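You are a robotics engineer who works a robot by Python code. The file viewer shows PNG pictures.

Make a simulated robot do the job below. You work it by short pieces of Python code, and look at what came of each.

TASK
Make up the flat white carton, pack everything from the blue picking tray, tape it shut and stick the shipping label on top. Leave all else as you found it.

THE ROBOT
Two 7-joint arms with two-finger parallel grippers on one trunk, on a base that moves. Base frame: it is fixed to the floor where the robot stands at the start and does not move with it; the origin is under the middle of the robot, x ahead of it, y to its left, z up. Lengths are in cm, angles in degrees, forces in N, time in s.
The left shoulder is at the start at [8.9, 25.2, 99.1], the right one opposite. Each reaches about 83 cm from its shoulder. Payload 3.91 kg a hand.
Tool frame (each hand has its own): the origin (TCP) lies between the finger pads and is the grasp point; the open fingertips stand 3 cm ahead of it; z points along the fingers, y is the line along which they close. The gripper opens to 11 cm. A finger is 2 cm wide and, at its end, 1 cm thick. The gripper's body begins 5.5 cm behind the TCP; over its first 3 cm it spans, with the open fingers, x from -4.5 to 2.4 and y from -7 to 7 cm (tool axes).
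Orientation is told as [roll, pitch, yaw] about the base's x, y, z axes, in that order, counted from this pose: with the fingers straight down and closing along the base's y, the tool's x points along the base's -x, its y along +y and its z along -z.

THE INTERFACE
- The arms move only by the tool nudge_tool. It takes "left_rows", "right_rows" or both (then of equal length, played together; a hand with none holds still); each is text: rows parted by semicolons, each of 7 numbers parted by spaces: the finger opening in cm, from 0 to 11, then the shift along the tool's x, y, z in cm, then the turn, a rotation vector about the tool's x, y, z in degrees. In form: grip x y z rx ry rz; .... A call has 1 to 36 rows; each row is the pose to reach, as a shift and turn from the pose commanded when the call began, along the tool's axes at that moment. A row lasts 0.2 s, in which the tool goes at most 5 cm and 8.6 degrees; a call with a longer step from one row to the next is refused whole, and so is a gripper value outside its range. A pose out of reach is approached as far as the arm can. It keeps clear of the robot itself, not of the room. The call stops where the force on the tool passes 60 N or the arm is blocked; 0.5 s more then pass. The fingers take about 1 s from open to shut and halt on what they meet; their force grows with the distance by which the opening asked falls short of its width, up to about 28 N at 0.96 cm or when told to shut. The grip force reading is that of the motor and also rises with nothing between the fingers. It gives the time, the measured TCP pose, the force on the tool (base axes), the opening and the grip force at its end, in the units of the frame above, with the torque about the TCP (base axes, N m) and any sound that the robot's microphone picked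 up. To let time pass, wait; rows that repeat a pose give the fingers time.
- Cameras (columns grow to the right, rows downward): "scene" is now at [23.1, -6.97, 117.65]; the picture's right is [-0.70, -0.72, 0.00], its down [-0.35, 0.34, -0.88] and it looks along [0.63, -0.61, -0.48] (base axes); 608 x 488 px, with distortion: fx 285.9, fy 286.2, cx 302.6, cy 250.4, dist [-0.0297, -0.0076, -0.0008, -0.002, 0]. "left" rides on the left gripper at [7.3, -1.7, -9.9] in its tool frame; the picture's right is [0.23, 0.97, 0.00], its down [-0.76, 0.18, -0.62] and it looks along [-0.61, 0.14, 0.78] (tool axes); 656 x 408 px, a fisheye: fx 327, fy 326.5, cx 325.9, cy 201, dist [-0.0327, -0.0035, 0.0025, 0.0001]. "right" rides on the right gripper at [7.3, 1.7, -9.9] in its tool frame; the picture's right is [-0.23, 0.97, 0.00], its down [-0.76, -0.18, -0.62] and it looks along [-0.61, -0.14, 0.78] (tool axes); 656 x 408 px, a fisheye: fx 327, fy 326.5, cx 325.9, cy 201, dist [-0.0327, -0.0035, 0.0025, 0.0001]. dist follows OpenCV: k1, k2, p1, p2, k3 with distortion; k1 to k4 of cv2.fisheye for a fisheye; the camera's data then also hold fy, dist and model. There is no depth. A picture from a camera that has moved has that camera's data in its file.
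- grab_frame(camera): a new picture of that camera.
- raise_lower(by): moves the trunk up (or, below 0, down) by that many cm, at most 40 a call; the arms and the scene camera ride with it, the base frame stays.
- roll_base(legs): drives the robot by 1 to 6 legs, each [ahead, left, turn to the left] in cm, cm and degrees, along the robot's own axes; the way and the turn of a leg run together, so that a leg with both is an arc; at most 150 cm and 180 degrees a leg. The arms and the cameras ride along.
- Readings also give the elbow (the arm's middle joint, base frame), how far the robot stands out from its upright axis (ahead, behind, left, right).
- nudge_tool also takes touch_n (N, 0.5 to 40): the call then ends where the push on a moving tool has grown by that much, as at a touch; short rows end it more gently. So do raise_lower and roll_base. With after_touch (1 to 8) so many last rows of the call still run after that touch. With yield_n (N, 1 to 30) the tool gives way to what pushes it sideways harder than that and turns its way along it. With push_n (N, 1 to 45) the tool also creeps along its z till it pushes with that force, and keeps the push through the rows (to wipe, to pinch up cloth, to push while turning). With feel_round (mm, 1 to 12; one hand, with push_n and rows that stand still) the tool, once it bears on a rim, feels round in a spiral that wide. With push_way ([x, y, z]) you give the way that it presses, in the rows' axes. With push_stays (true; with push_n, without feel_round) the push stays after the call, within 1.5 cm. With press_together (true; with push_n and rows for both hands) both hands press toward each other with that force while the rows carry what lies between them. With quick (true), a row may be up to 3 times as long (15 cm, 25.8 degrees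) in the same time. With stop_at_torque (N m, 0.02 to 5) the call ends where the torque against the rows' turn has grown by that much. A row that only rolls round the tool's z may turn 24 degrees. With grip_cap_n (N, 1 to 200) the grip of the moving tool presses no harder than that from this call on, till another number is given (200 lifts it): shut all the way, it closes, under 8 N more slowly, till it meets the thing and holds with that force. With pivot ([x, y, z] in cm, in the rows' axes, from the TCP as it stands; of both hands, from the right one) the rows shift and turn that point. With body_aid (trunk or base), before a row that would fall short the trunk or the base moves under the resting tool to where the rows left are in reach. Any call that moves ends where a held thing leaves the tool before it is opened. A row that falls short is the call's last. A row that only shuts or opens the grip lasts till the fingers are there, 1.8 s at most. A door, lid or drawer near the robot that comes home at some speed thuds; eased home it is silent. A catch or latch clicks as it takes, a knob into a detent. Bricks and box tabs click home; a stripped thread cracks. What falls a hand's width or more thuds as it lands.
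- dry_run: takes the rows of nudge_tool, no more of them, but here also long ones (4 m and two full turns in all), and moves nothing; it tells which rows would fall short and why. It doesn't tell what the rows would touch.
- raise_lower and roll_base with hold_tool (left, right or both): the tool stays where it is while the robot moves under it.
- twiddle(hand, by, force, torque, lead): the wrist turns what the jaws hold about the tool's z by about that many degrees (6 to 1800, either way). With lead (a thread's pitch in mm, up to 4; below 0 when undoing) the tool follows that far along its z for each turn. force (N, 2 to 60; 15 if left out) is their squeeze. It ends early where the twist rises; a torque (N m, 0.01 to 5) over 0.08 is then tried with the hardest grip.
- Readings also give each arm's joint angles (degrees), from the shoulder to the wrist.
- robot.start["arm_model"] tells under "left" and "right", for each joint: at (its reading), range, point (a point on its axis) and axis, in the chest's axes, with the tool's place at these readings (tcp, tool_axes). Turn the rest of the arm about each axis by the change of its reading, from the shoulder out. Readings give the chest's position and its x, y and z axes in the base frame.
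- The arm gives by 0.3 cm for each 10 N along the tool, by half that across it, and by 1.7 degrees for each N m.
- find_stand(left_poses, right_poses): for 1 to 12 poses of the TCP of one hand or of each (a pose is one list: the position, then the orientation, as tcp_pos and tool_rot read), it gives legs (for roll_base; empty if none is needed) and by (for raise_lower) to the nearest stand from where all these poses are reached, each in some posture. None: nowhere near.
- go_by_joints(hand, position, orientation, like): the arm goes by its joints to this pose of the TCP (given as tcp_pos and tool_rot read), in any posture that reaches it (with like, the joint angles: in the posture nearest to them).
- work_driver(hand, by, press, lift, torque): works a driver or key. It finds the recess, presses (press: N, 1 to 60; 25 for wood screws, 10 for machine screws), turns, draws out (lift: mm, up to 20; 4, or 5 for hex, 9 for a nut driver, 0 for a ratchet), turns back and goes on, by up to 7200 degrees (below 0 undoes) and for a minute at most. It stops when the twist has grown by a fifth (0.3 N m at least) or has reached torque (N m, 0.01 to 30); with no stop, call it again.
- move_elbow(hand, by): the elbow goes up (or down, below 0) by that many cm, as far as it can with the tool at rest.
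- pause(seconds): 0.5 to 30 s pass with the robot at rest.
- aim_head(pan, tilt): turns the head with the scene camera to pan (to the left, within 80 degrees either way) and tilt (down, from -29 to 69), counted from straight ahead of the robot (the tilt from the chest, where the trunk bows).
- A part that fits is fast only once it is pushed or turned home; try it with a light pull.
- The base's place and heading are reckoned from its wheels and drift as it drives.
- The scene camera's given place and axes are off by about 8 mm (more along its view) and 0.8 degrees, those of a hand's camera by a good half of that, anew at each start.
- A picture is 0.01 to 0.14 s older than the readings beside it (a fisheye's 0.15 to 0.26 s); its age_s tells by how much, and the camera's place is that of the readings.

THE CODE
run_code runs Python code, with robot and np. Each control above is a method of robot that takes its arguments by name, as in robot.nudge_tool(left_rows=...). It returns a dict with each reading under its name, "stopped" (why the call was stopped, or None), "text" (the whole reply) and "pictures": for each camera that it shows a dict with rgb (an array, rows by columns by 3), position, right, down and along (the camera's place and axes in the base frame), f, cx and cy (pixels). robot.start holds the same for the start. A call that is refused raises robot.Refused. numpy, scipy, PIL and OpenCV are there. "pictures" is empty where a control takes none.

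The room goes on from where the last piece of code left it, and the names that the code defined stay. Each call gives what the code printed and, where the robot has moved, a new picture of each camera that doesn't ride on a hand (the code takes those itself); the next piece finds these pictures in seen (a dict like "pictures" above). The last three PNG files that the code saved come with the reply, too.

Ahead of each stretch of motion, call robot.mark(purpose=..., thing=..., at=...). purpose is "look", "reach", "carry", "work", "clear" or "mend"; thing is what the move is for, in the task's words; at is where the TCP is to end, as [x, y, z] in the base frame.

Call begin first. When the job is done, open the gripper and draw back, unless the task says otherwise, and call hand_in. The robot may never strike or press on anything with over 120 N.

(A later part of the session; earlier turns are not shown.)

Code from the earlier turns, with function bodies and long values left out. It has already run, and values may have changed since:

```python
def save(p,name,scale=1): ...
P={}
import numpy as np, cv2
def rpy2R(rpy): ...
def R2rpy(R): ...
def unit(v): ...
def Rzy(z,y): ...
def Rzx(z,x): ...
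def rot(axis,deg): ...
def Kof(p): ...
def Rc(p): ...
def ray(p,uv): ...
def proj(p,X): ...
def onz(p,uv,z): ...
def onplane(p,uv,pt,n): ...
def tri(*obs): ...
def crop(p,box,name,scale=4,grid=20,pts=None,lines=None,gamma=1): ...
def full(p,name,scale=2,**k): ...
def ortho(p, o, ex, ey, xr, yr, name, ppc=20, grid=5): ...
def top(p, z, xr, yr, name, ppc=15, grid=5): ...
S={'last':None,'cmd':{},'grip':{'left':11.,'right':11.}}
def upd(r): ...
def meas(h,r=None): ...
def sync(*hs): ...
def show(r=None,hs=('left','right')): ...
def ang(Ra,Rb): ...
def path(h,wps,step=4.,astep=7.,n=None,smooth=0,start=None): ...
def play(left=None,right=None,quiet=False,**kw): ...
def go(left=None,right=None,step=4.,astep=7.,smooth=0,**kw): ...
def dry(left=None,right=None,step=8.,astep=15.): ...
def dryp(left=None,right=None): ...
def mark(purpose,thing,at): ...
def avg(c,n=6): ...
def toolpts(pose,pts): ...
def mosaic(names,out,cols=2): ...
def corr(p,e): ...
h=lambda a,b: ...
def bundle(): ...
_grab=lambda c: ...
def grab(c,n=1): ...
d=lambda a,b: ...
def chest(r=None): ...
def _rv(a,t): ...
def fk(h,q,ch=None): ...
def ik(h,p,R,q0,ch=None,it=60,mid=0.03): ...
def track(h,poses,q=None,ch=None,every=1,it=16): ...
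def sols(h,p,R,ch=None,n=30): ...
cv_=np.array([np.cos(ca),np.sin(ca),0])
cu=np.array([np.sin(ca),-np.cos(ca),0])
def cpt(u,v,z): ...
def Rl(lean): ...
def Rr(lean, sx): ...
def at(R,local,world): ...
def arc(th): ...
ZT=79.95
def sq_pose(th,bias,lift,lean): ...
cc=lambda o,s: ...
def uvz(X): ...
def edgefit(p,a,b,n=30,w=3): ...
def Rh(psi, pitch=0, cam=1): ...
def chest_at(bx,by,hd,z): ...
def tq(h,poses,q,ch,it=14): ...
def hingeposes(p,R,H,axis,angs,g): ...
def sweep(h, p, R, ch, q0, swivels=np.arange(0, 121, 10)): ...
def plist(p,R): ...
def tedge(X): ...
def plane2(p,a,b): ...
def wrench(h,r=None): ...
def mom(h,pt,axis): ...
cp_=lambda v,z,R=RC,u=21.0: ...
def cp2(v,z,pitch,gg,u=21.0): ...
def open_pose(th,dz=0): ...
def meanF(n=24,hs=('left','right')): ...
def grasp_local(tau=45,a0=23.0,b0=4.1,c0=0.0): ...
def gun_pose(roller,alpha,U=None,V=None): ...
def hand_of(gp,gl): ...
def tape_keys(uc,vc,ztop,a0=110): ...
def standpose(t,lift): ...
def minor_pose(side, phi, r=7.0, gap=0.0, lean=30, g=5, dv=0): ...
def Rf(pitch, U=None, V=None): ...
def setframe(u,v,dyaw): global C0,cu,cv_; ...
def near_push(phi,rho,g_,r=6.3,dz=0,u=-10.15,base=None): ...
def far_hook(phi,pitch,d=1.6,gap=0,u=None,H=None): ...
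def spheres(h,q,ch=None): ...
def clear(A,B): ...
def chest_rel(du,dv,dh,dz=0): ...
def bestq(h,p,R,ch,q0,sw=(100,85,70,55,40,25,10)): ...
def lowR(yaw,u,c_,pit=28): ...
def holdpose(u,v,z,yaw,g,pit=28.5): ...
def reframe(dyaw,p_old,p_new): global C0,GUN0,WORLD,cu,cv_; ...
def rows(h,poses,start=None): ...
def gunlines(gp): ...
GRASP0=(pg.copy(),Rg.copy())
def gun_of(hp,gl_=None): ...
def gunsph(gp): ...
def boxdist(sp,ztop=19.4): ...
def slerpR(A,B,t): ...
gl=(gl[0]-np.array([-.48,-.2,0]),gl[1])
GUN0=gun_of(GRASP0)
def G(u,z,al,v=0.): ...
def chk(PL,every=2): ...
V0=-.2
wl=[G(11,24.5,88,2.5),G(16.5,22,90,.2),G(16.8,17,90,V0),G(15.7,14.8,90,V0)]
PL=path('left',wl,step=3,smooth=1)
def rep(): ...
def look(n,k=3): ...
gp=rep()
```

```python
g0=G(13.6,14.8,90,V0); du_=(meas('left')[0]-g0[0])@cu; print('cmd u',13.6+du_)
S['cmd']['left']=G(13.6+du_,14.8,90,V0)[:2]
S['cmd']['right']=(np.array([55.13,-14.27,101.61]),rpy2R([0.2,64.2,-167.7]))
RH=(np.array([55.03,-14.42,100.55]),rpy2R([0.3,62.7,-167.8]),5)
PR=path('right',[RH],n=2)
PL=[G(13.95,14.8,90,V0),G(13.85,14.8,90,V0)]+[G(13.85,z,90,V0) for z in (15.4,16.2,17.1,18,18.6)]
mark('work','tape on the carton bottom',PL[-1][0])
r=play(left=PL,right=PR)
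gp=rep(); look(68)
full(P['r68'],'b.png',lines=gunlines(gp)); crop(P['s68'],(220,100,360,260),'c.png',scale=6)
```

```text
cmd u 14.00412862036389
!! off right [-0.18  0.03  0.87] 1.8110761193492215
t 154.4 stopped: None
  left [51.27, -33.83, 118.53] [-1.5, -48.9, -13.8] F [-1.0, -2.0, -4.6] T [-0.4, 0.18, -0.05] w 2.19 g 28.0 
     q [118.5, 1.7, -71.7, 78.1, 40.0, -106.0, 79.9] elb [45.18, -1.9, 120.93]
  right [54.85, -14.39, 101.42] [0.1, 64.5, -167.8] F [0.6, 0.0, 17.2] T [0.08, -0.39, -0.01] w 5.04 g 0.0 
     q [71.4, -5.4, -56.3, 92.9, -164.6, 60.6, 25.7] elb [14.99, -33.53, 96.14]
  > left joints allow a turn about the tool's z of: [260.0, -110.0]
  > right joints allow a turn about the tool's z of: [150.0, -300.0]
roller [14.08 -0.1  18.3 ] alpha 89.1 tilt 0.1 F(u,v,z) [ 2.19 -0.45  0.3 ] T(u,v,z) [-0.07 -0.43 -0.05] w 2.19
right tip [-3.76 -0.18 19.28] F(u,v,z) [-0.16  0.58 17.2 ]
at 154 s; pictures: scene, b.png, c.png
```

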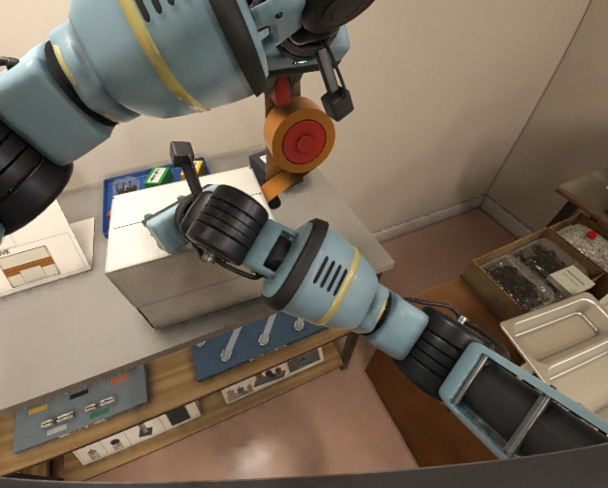

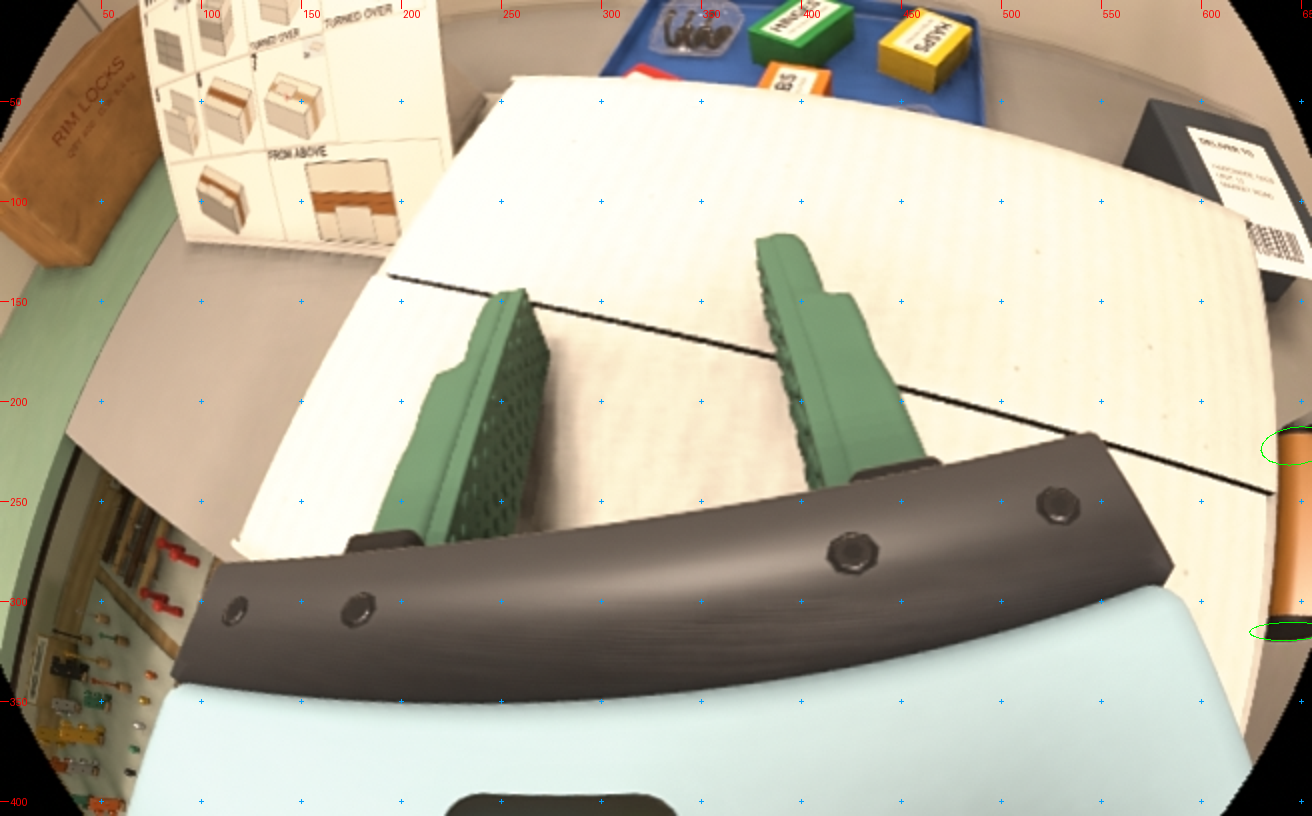

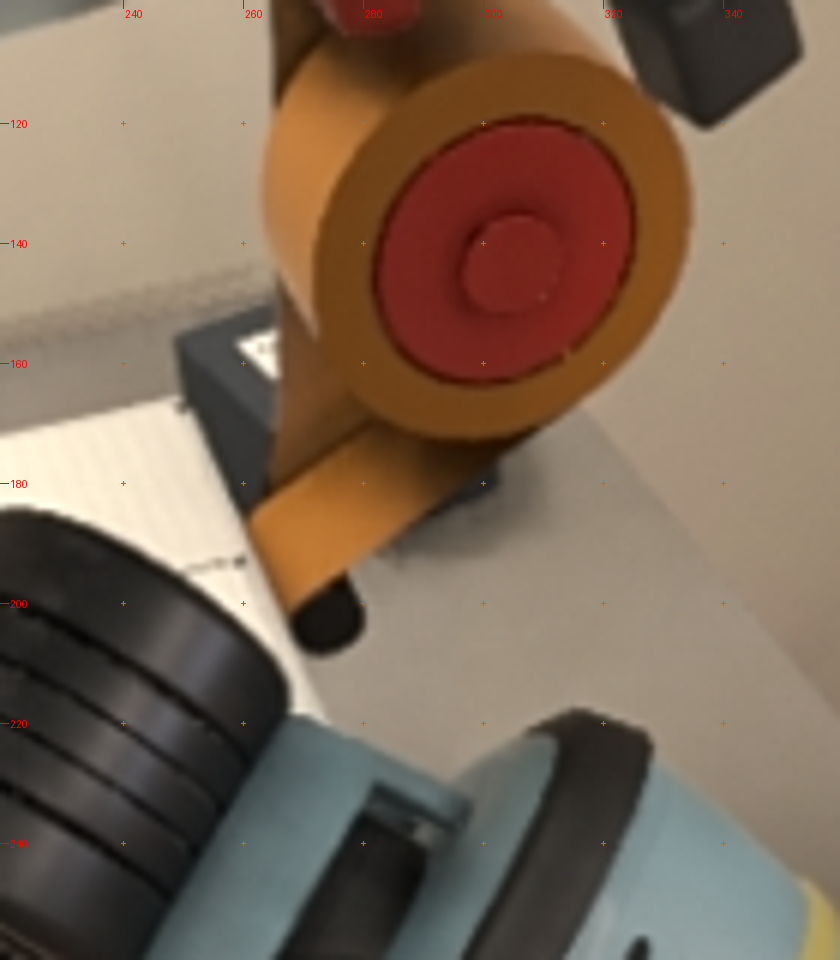

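```python
for nm,uv in (('seam L',(193.5,137.5)),('seam R',(635.5,246)),('far L',(255,38.5)),('far R',(622.5,111)),('near L',(116,270.5))): print(nm,uvz(onz(P['r68'],uv,ZT+19.33)))
ks=[(13.7,19.1,90),(13.5,19.6,90.5),(13.15,20.0,91),(12.6,20.3,92),(11.9,20.35,93),(11,20.35,94),(10,20.35,95),(9,20.35,96),(8.4,20.35,96)]
PL=[G(*k,V0) for k in ks]; chk(PL,1); dryp(left=PL)
```

```text
seam L [-12.62   0.12  19.33]
seam R [12.13  0.33 19.33]
far L [-13.23   9.22  19.33]
far R [12.28  9.08 19.33]
near L [-13.44  -8.96  19.33]
0 [13.7 -0.2 19.1] [ 124.    3.  -78.   78.   47. -104.   83.] 0.0 box -1.1 roller arm 6.2 fore13/wrist
1 [13.5 -0.2 19.6] [ 128.    3.  -82.   77.   52. -101.   84.] 0.0 box -1.2 roller arm 6.6 roller/body
2 [13.2 -0.2 20. ] [131.   3. -86.  77.  56. -99.  85.] 0.0 box -0.8 roller arm 6.2 roller/body
3 [12.6 -0.2 20.3] [133.   3. -89.  77.  59. -98.  86.] 0.0 box -0.5 roller arm 5.6 roller/body
4 [11.9 -0.2 20.4] [134.   4. -91.  77.  61. -97.  86.] 0.0 box -0.4 roller arm 5.1 roller/body
5 [11.  -0.2 20.4] [136.   4. -92.  78.  63. -97.  86.] 0.0 box -0.4 roller arm 4.4 roller/body
6 [10.  -0.2 20.4] [136.   5. -94.  79.  64. -97.  86.] 0.0 box -0.4 roller arm 3.7 roller/body
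7 [ 9.  -0.2 20.4] [137.   6. -95.  81.  64. -97.  86.] 0.0 box -0.4 roller arm 3.1 roller/body
8 [ 8.4 -0.2 20.4] [138.   7. -95.  82.  65. -97.  86.] 0.0 box -0.4 roller arm 2.8 roller/body
9 of 9 rows: every row is in reach
at 154 s; pictures: scene
```

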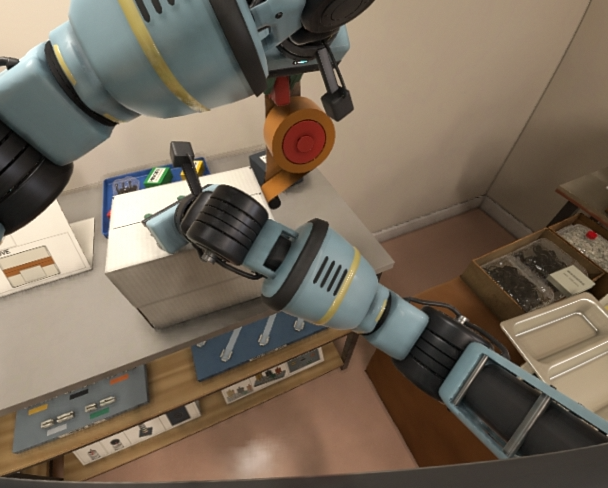

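```python
PL=[G(*k,v) for k,v in zip(ks,np.linspace(V0,0.0,len(ks)))]
mark('work','tape on the carton bottom',PL[-1][0])
r=play(left=PL)
gp=rep(); look(69)
full(P['r69'],'b.png',lines=gunlines(gp)); crop(P['s69'],(180,80,340,240),'c.png',scale=6)
```

```text
t 156.7 stopped: None
  left [52.27, -30.79, 120.06] [9.2, -48.8, -22.1] F [1.5, -1.1, 1.8] T [0.22, -0.13, -0.04] w 2.19 g 28.2 
     q [123.5, 5.7, -77.0, 80.8, 46.6, -108.1, 77.0] elb [46.01, 0.5, 123.56]
  > left joints allow a turn about the tool's z of: [260.0, -100.0]
  > heard: rip
roller [ 8.43  0.19 20.34] alpha 96.1 tilt -0.2 F(u,v,z) [0.67 1.73 6.7 ] T(u,v,z) [ 0.07  0.25 -0.04] w 2.19
right tip [-3.8  -0.22 19.28] F(u,v,z) [ 0.17  1.29 17.9 ]
at 157 s; pictures: scene, b.png, c.png
```

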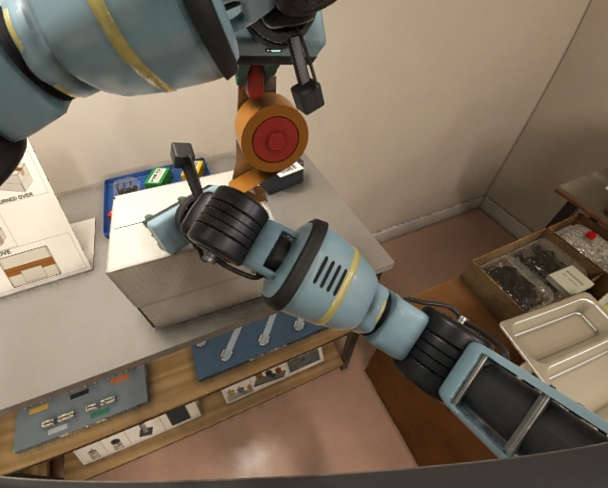

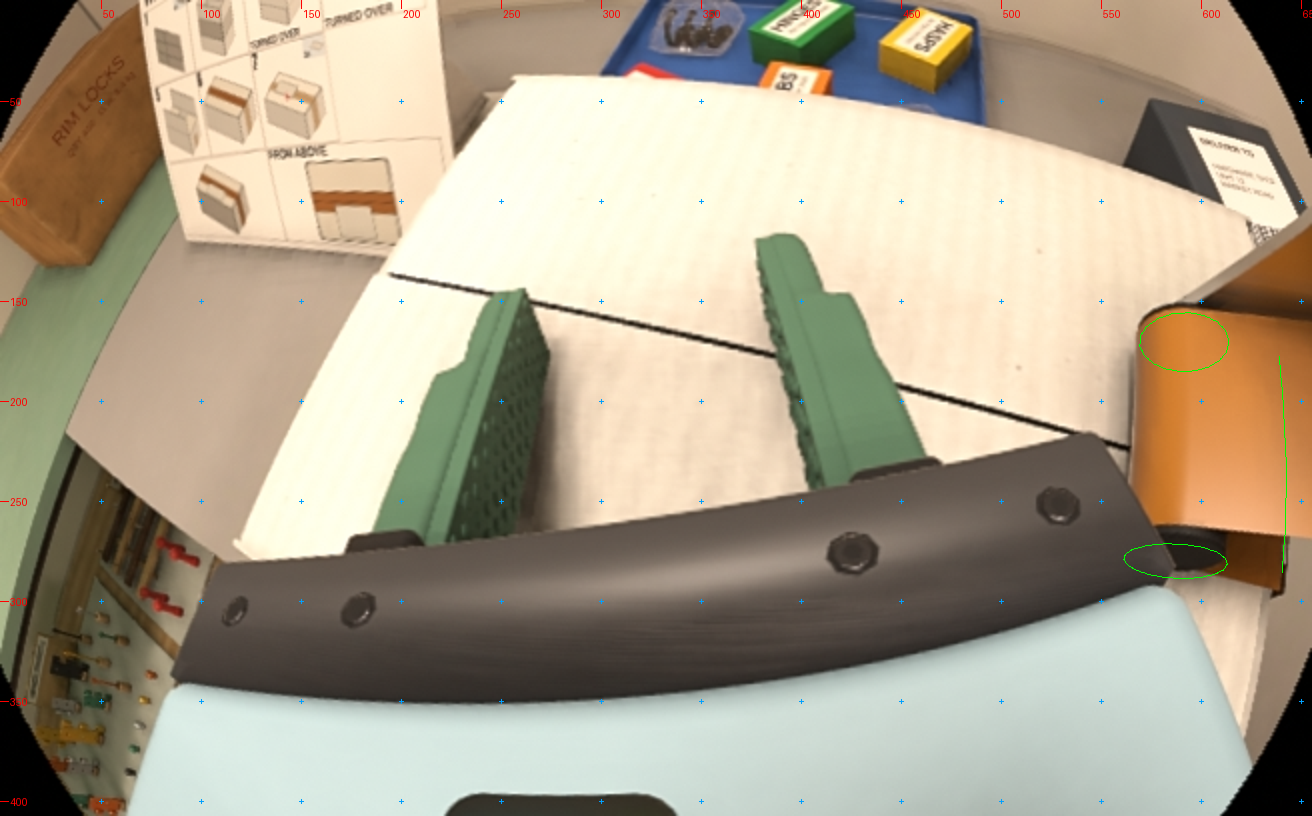

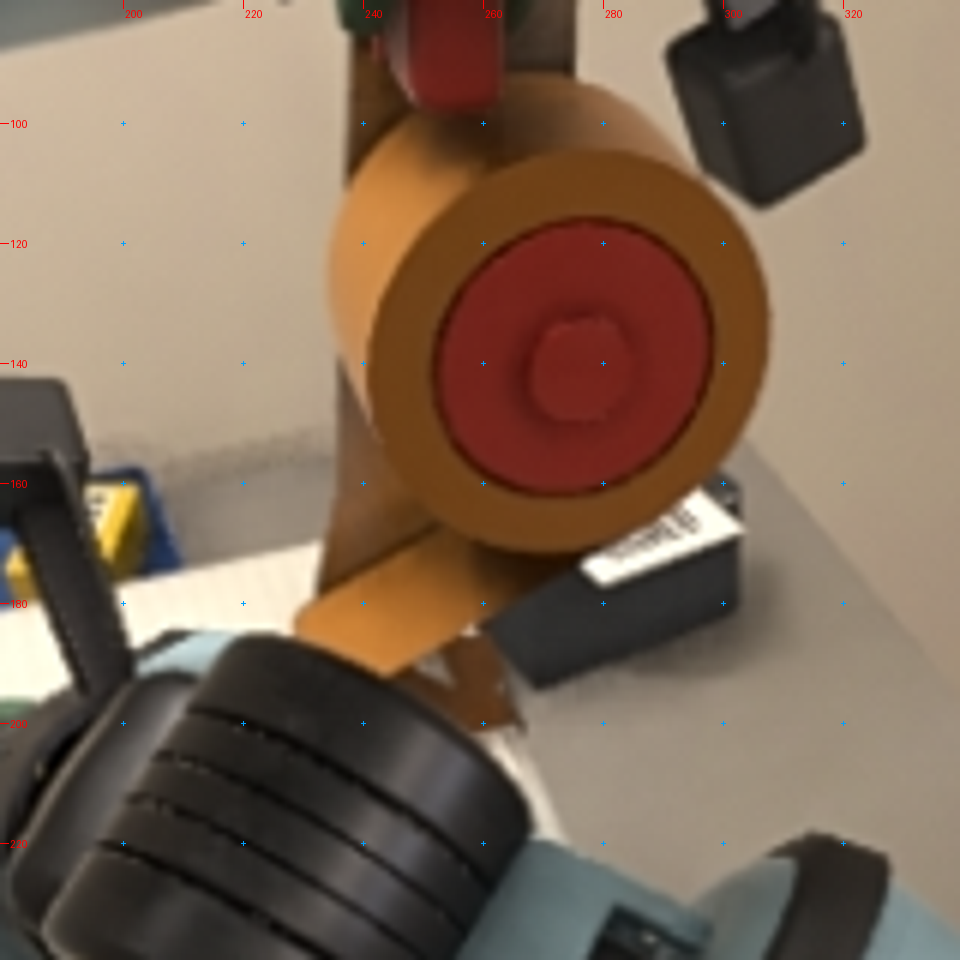

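```python
tipc=uvz(toolpts(S['cmd']['right'],[[-1,0,3]])[0]); print(tipc)
Rh_=S['cmd']['right'][1]
def RP(u,v,z,g): return (at(Rh_,[-1,0,3],cpt(u,v,z)),Rh_,g)
u0=tipc[0]
PR=[RP(u0,tipc[1],18.95,5),RP(u0,-1.0,19.1,4.5),RP(u0,-2.5,19.15,3.7),RP(u0,-4,19.15,2.8),RP(u0,-5.1,19.1,2),RP(u0,-5.4,18.7,2),RP(u0,-5.4,18.25,2)]
PL=[G(8.4,20.15,96,0)]
dryp(left=PL,right=PR)
mark('work','carton bottom flaps',PR[-1][0])
r=play(left=PL,right=PR)
gp=rep(); look(70)
full(P['r70'],'b.png',lines=gunlines(gp))
def wallkeys(uw,ztop,down=6.0,al=28,pre=.55,sag=.27):
    # round the left corner and down the left wall; uw = outer face of the left wall
    zt=ztop+1.2-.4+sag; uo=uw-1.2+pre
    return [(uw+1.0,zt,al+14),(uw+.3,zt-.05,al+9),(uw-.25,zt-.4,al+5),(uo,zt-1.1,al+2),(uo,ztop-.8,al),(uo,ztop-2,al),(uo,ztop-3.4,al),(uo,ztop-4.8,al),(uo,ztop-down+sag,al)]
us=np.linspace(8.4,-10.8,14)[1:]
ks=[(u,20.2,np.interp(u,[-10.8,4,8.4],[48,92,96])) for u in us]
PLt=[G(*k,0) for k in ks]; PLw=[G(*k,0) for k in wallkeys(-13.6,19.3)]
chk(PLt+PLw+[G(-14.8,13.6,60)],1); dryp(left=PLt+PLw+[G(-14.8,13.6,45),G(-14.8,13.6,62)])
```

```text
[-3.74 -0.06 18.34]
7 of 7 rows: every row is in reach
!! off right [-0.    0.06  1.01] 1.676300615494073
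t 158.4 stopped: None
  left [52.23, -30.75, 120.05] [9.3, -48.8, -22.2] F [0.1, -0.8, 3.9] T [0.34, -0.16, 0.0] w 2.19 g 28.1 
     q [125.1, 6.0, -78.8, 81.0, 48.6, -107.1, 78.1] elb [45.96, 0.58, 124.27]
  right [49.87, -12.97, 101.47] [-0.2, 64.3, -167.8] F [-0.1, 1.1, 17.3] T [0.07, -0.44, -0.03] w 2.02 g 0.0 
     q [78.3, 3.3, -68.8, 105.0, -164.1, 64.3, 43.1] elb [14.68, -39.04, 98.78]
  > left joints allow a turn about the tool's z of: [260.0, -100.0]
  > right joints allow a turn about the tool's z of: [130.0, -290.0]
roller [ 8.38  0.14 20.34] alpha 96.2 tilt -0.2 F(u,v,z) [0.75 0.3  8.8 ] T(u,v,z) [0.07 0.37 0.  ] w 2.19
right tip [-3.85 -5.37 19.32] F(u,v,z) [-1.04 -0.38 17.3 ]
0 [ 6.9 -0.  20.2] [ 129.   11.  -84.   86.   55. -104.   83.] 0.0 box -0.6 roller arm 6.2 cam/wrist
1 [ 5.4 -0.  20.2] [ 133.   15.  -88.   91.   59. -101.   86.] 0.0 box -0.6 roller arm 5.5 cam/wrist
2 [ 4.   0.  20.2] [135.  19. -90.  95.  62. -99.  88.] 0.0 box -0.6 roller arm 4.9 cam/wrist
3 [ 2.5  0.  20.2] [135.  25. -90. 101.  62. -96.  91.] 0.0 box -0.6 roller arm 3.8 cam/cam
4 [ 1.  -0.  20.2] [135.  32. -88. 107.  62. -94.  93.] 0.0 box -0.6 roller arm 3.0 cam/cam
5 [-0.5  0.  20.2] [134.  39. -86. 113.  62. -92.  94.] 0.0 box -0.6 roller arm 3.1 cam/cam
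6 [-1.9  0.  20.2] [131.  46. -83. 117.  61. -89.  95.] 0.0 box -0.6 roller arm 4.2 cam/cam
7 [-3.4 -0.  20.2] [128.  53. -80. 121.  61. -86.  95.] 0.0 box -0.6 roller arm 5.9 cam/cam
8 [-4.9 -0.  20.2] [125.  60. -76. 124.  61. -82.  94.] 0.0 box -0.6 roller arm 6.6 roll/cam
9 [-6.4  0.  20.2] [121.  67. -72. 127.  62. -77.  93.] 0.0 box -0.6 roller arm 7.4 roll/cam
10 [-7.8  0.  20.2] [117.  74. -69. 128.  63. -70.  92.] 0.0 box -0.6 roller arm 8.5 roll/cam
11 [-9.3 -0.  20.2] [113.  81. -67. 129.  66. -62.  90.] 0.0 box -0.6 roller arm 9.9 roll/cam
12 [-10.8  -0.   20.2] [108.  88. -66. 129.  68. -53.  88.] 0.0 box -0.6 roller arm 11.6 roll/cam
13 [-12.6  -0.   20.4] [104.  96. -67. 128.  74. -41.  84.] 0.0 box -0.4 roller arm 13.4 roller/body
14 [-13.3  -0.   20.3] [101. 101. -69. 127.  79. -31.  81.] 0.0 box -0.5 roller arm 13.8 roller/body
15 [-13.8  -0.   20. ] [ 99. 104. -72. 126.  84. -23.  76.] 0.0 box -0.7 roller arm 14.2 roller/body
16 [-14.3  -0.   19.3] [ 97. 106. -74. 125.  91. -16.  69.] 0.0 box -0.6 roller arm 14.6 roller/body
17 [-14.3  -0.   18.5] [ 96. 106. -77. 124.  96. -12.  64.] 0.0 box -0.5 roller arm 14.9 roller/body
18 [-14.3  -0.   17.3] [ 94. 106. -78. 124.  95. -10.  64.] 0.0 box -0.5 roller arm 15.3 roll/body
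19 [-14.3  -0.   15.9] [ 92. 106. -79. 124.  94.  -7.  64.] 0.0 box -0.5 roller arm 15.2 roll/body
20 [-14.3  -0.   14.5] [ 90. 105. -79. 123.  91.  -4.  65.] 0.0 box -0.5 roller arm 15.3 roll/body
21 [-14.3  -0.   13.6] [ 88. 105. -79. 123.  87.  -2.  68.] 0.0 box -0.5 roller arm 15.3 roll/body
22 [-14.8   0.   13.6] [104.  86. -67. 131.  60. -59.  86.] 0.0 box 0.0 roller arm 12.0 roll/body
24 of 24 rows: every row is in reach
at 158 s; pictures: scene, b.png
```

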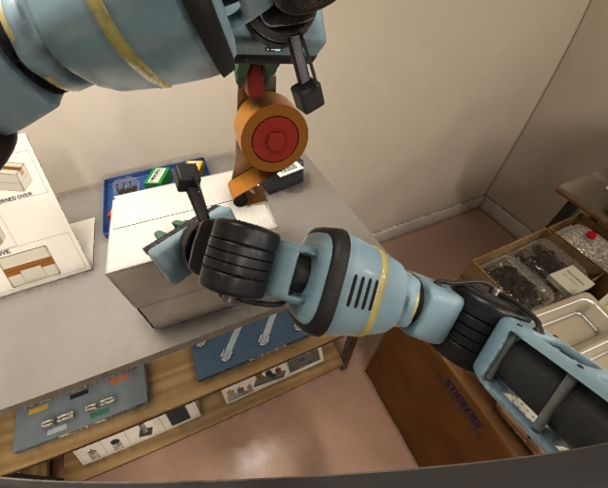

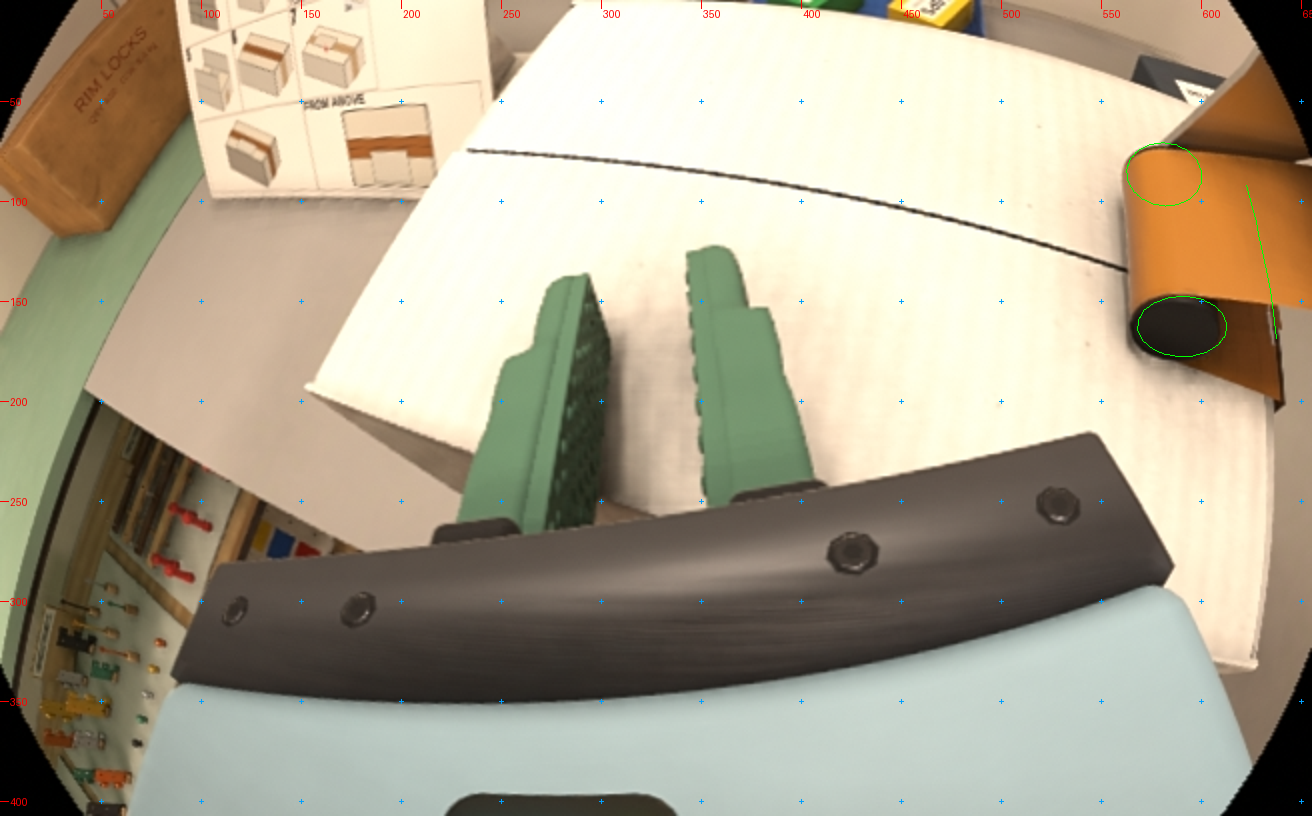

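```python
us=np.linspace(8.4,-10.8,14)[1:]
ks=[(u,20.2,np.interp(u,[-10.8,3,8.4],[52,92,96])) for u in us]
PLt=[G(*k,-.05) for k in ks]
mark('work','tape on the carton bottom',PLt[-1][0])
r=play(left=PLt)
gp=rep(); look(71)
full(P['r71'],'b.png',lines=gunlines(gp)); crop(P['s71'],(60,100,300,340),'c.png',scale=4)
```

```text
t 161.3 stopped: None
  left [61.07, 2.52, 118.03] [-51.5, -35.8, 20.8] F [-0.4, -1.0, 2.8] T [-0.5, 0.1, -0.01] w 2.19 g 27.9 
     q [108.1, 84.3, -63.2, 128.8, 67.5, -58.6, 88.1] elb [41.42, 42.09, 118.31]
  > left joints allow a turn about the tool's z of: [260.0, -80.0]
  > heard: rip, rip, rip
roller [-10.34  -0.05  20.39] alpha 50.7 tilt 0.1 F(u,v,z) [ 1.07 -0.13  7.7 ] T(u,v,z) [ 0.03 -0.51 -0.01] w 2.19
right tip [-3.86 -5.41 19.32] F(u,v,z) [-0.29 -0.08 19.3 ]
at 161 s; pictures: scene, b.png, c.png
```

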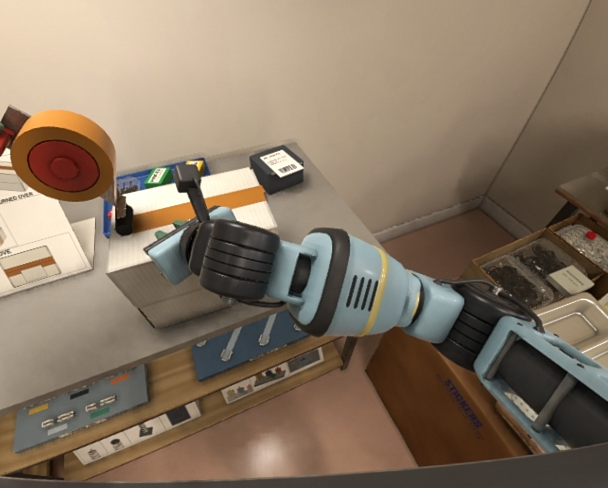

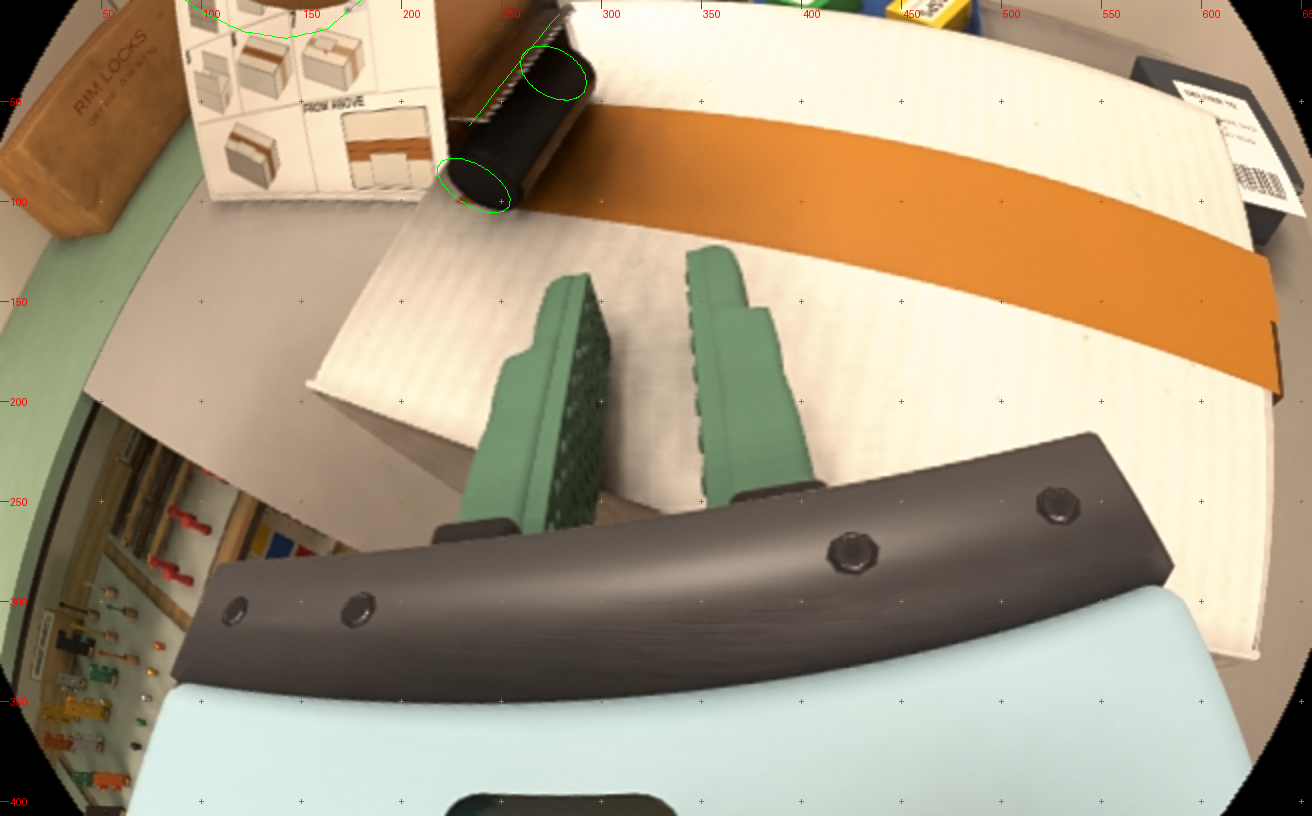

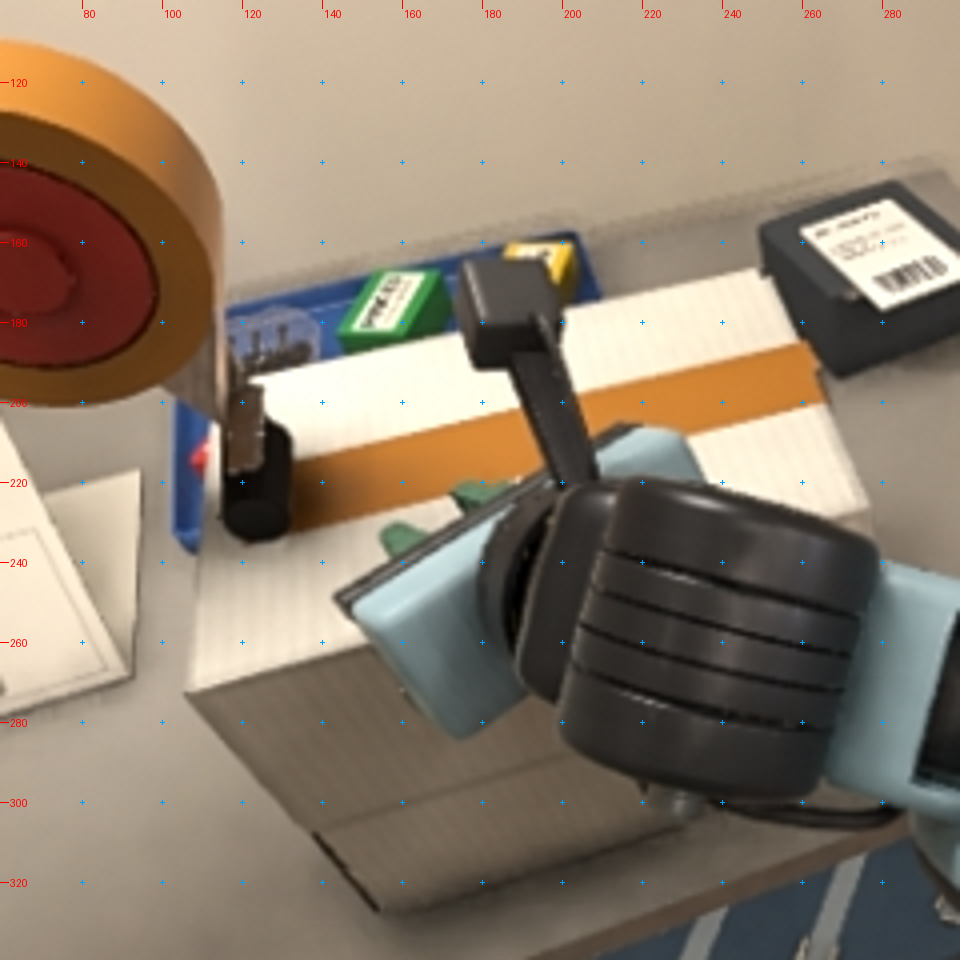

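```python
print(uvz(onz(P['r71'],(152.5,191.5),ZT+19.3)),uvz(onz(P['r71'],(628,328),ZT+19.3)))
ks=[(-12,20.25,47),(-13,20.25,43),(-13.7,20.0,39.5),(-14.15,19.4,36.5),(-14.3,18.6,35),(-14.3,17.4,34),(-14.3,16.1,34),(-14.3,14.8,34),(-14.3,13.6,34)]
PLw=[G(*k,-.05) for k in ks]; dryp(left=PLw)
mark('work','tape on the carton bottom',PLw[-1][0])
r=play(left=PLw)
gp=rep(); look(72)
full(P['r72'],'b.png',lines=gunlines(gp)); crop(P['s72'],(20,140,220,340),'c.png',scale=5); full(P['l72'],'a.png')
```

```text
[-13.46  -9.3   19.3 ] [12.14 -9.09 19.3 ]
9 of 9 rows: every row is in reach
!! off left [ 0.3   0.08 -0.25] 0.9346779214410507
t 163.5 stopped: None
  left [63.59, 10.92, 107.27] [-65.6, -25.6, 28.1] F [1.3, 1.3, -4.5] T [0.5, -0.11, 0.0] w 2.19 g 27.7 
     q [98.5, 103.2, -82.3, 125.5, 70.1, -15.2, 82.3] elb [33.0, 48.12, 118.32]
  > left joints allow a turn about the tool's z of: [360.0, -90.0]
  > heard: rip
roller [-14.67   0.18  13.12] alpha 34.9 tilt 0.1 F(u,v,z) [-1.59  0.92  0.4 ] T(u,v,z) [-0.02  0.51  0.  ] w 2.19
right tip [-3.84 -5.34 19.32] F(u,v,z) [-0.96  0.88 18.  ]
at 164 s; pictures: scene, b.png, c.png, a.png
```

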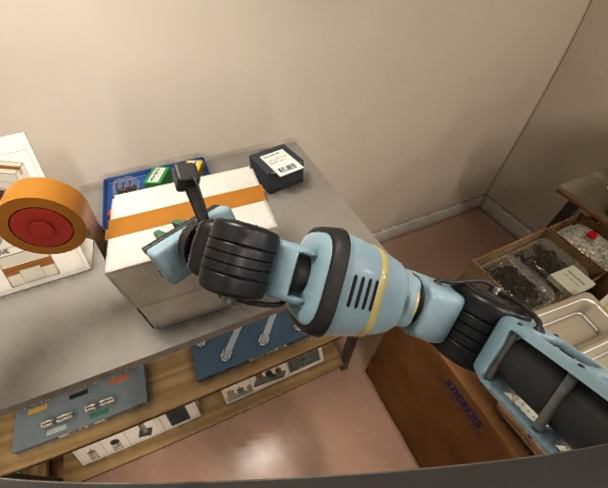

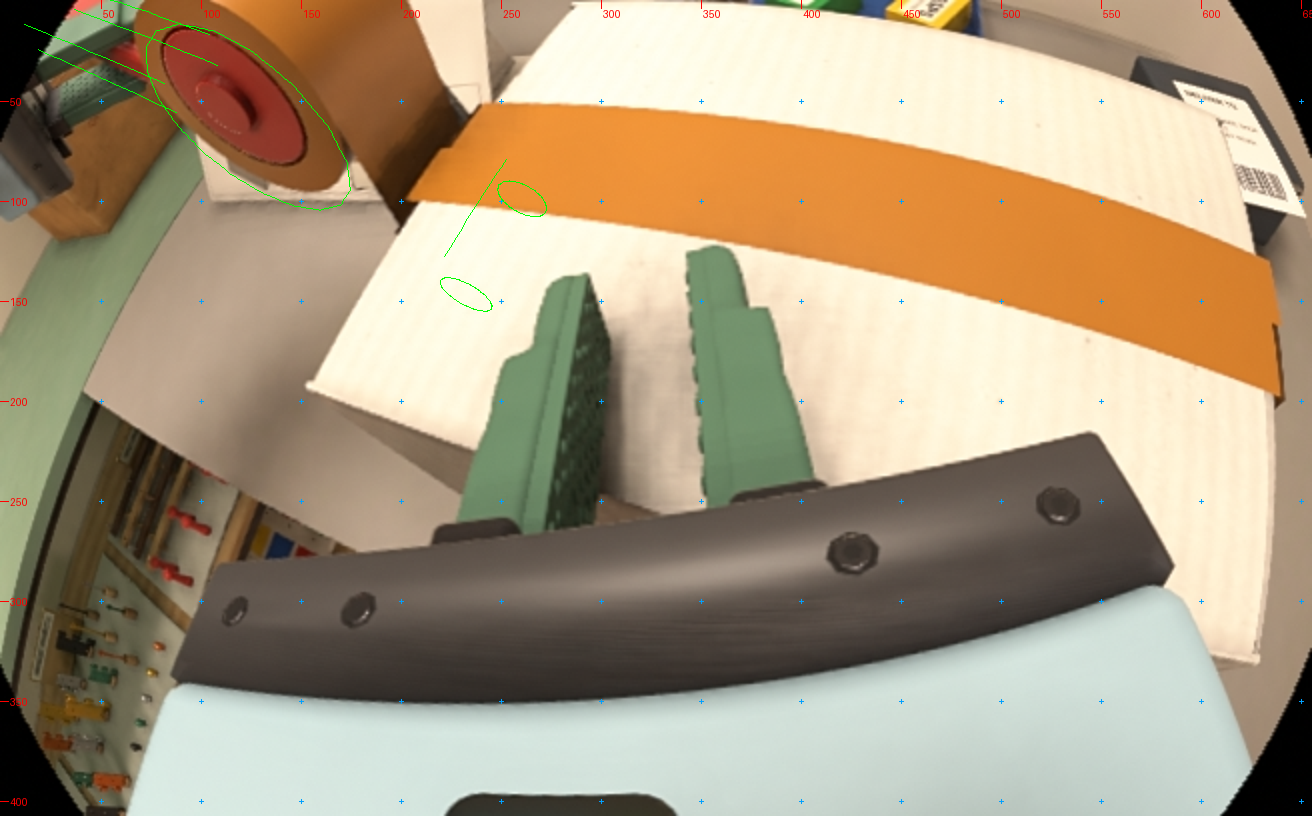

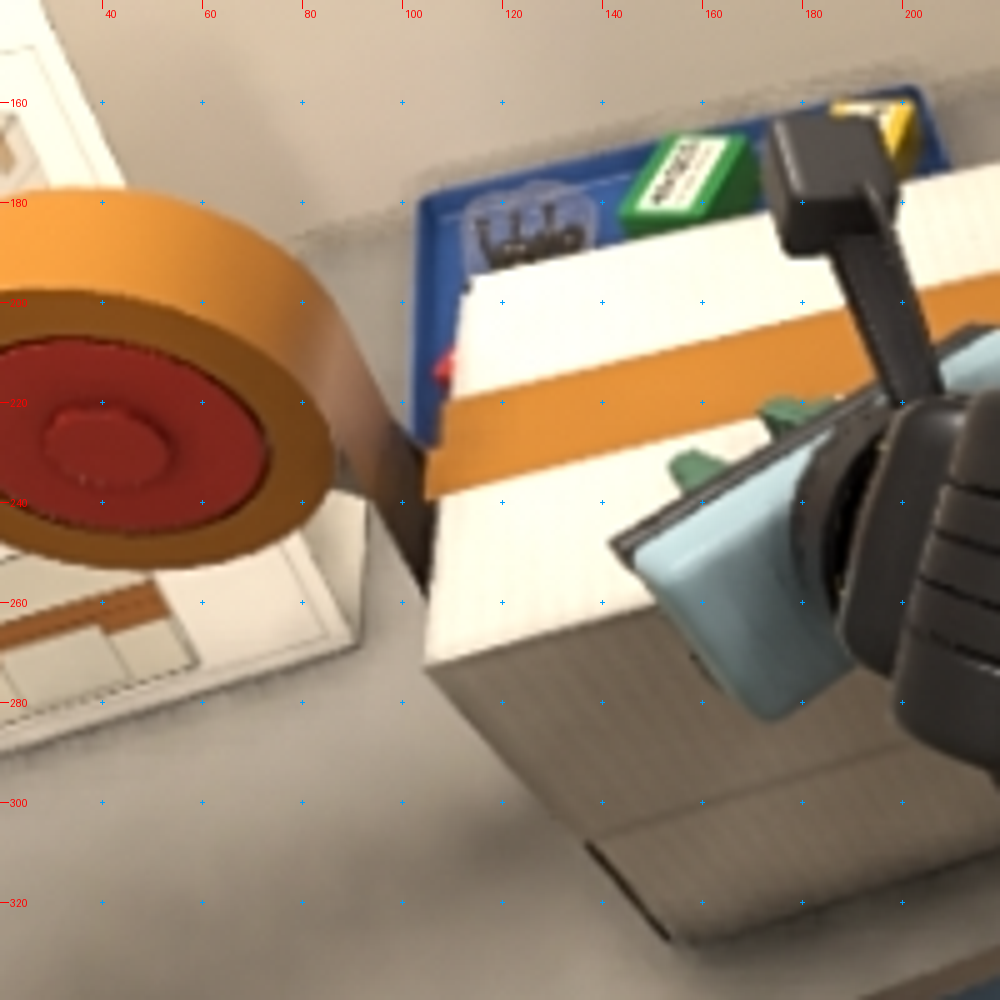

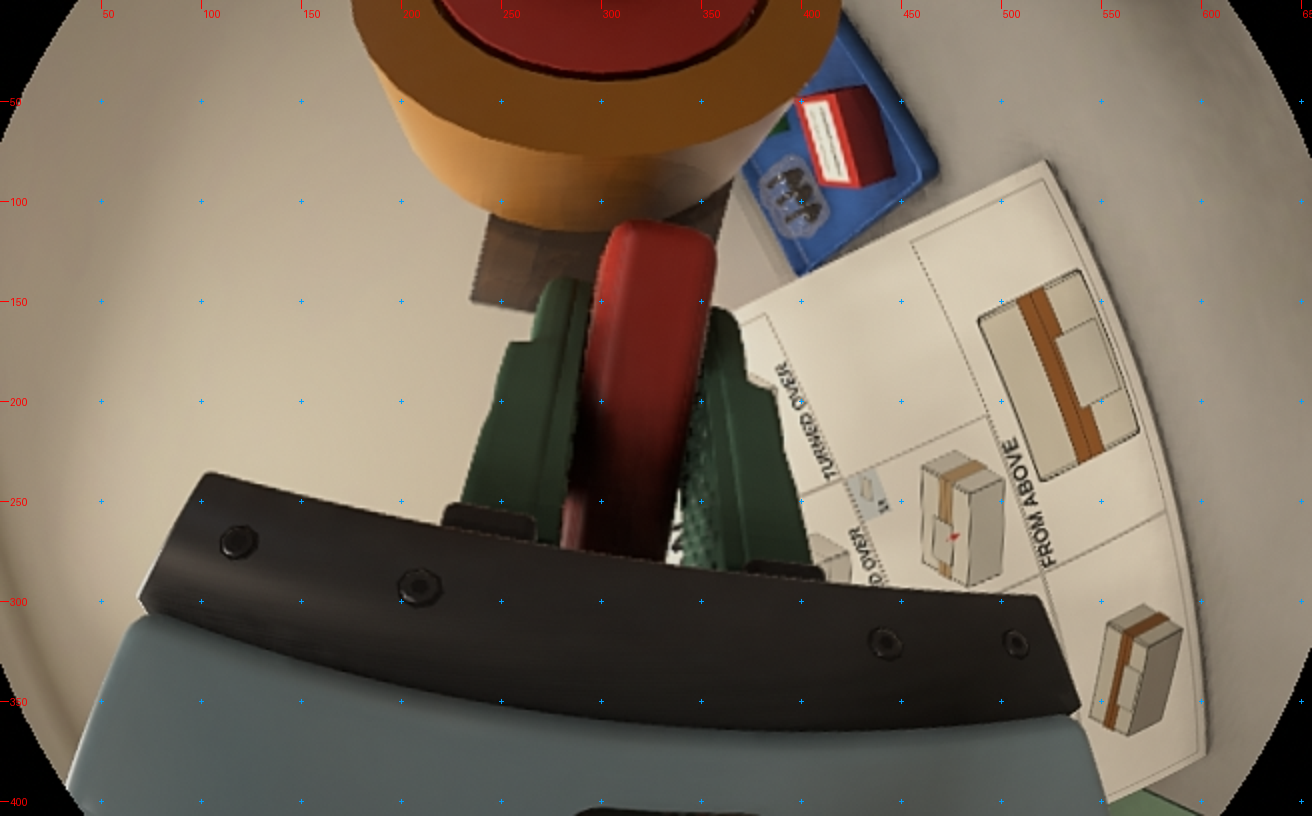

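```python
def cutkeys(uc,z,als): return [(uc-max(0,2.85*np.sin(np.radians(a-24))-1.2),z,a) for a in als]
ks=cutkeys(-14.1,13.6,[34,38,43,48,53,58,62]); PLc=[G(*k,-.05) for k in ks]; dryp(left=PLc)
mark('work','tape on the carton bottom',PLc[-1][0])
r=play(left=PLc)
gp=rep(); look(73)
full(P['r73'],'b.png',lines=gunlines(gp)); crop(P['s73'],(20,140,220,340),'c.png',scale=5)
```

```text
7 of 7 rows: every row is in reach
!! off left [0.31 0.29 0.03] 1.5079525139722825
t 165.3 stopped: None
  left [61.53, 3.44, 112.95] [-37.4, -42.5, 12.4] F [1.9, 7.0, 1.6] T [0.85, -0.24, 0.08] w 2.21 g 27.8 
     q [107.0, 83.4, -68.3, 131.1, 59.5, -64.4, 84.5] elb [41.94, 41.62, 116.99]
  > left joints allow a turn about the tool's z of: [260.0, -80.0]
  > heard: snap
roller [-15.52   0.21  13.46] alpha 63.5 tilt -0.1 F(u,v,z) [-7.25  0.02  6.5 ] T(u,v,z) [0.01 0.88 0.08] w 2.21
right tip [-3.88 -5.37 19.32] F(u,v,z) [ 0.95 -0.06 19.3 ]
at 165 s; pictures: scene, b.png, c.png
```

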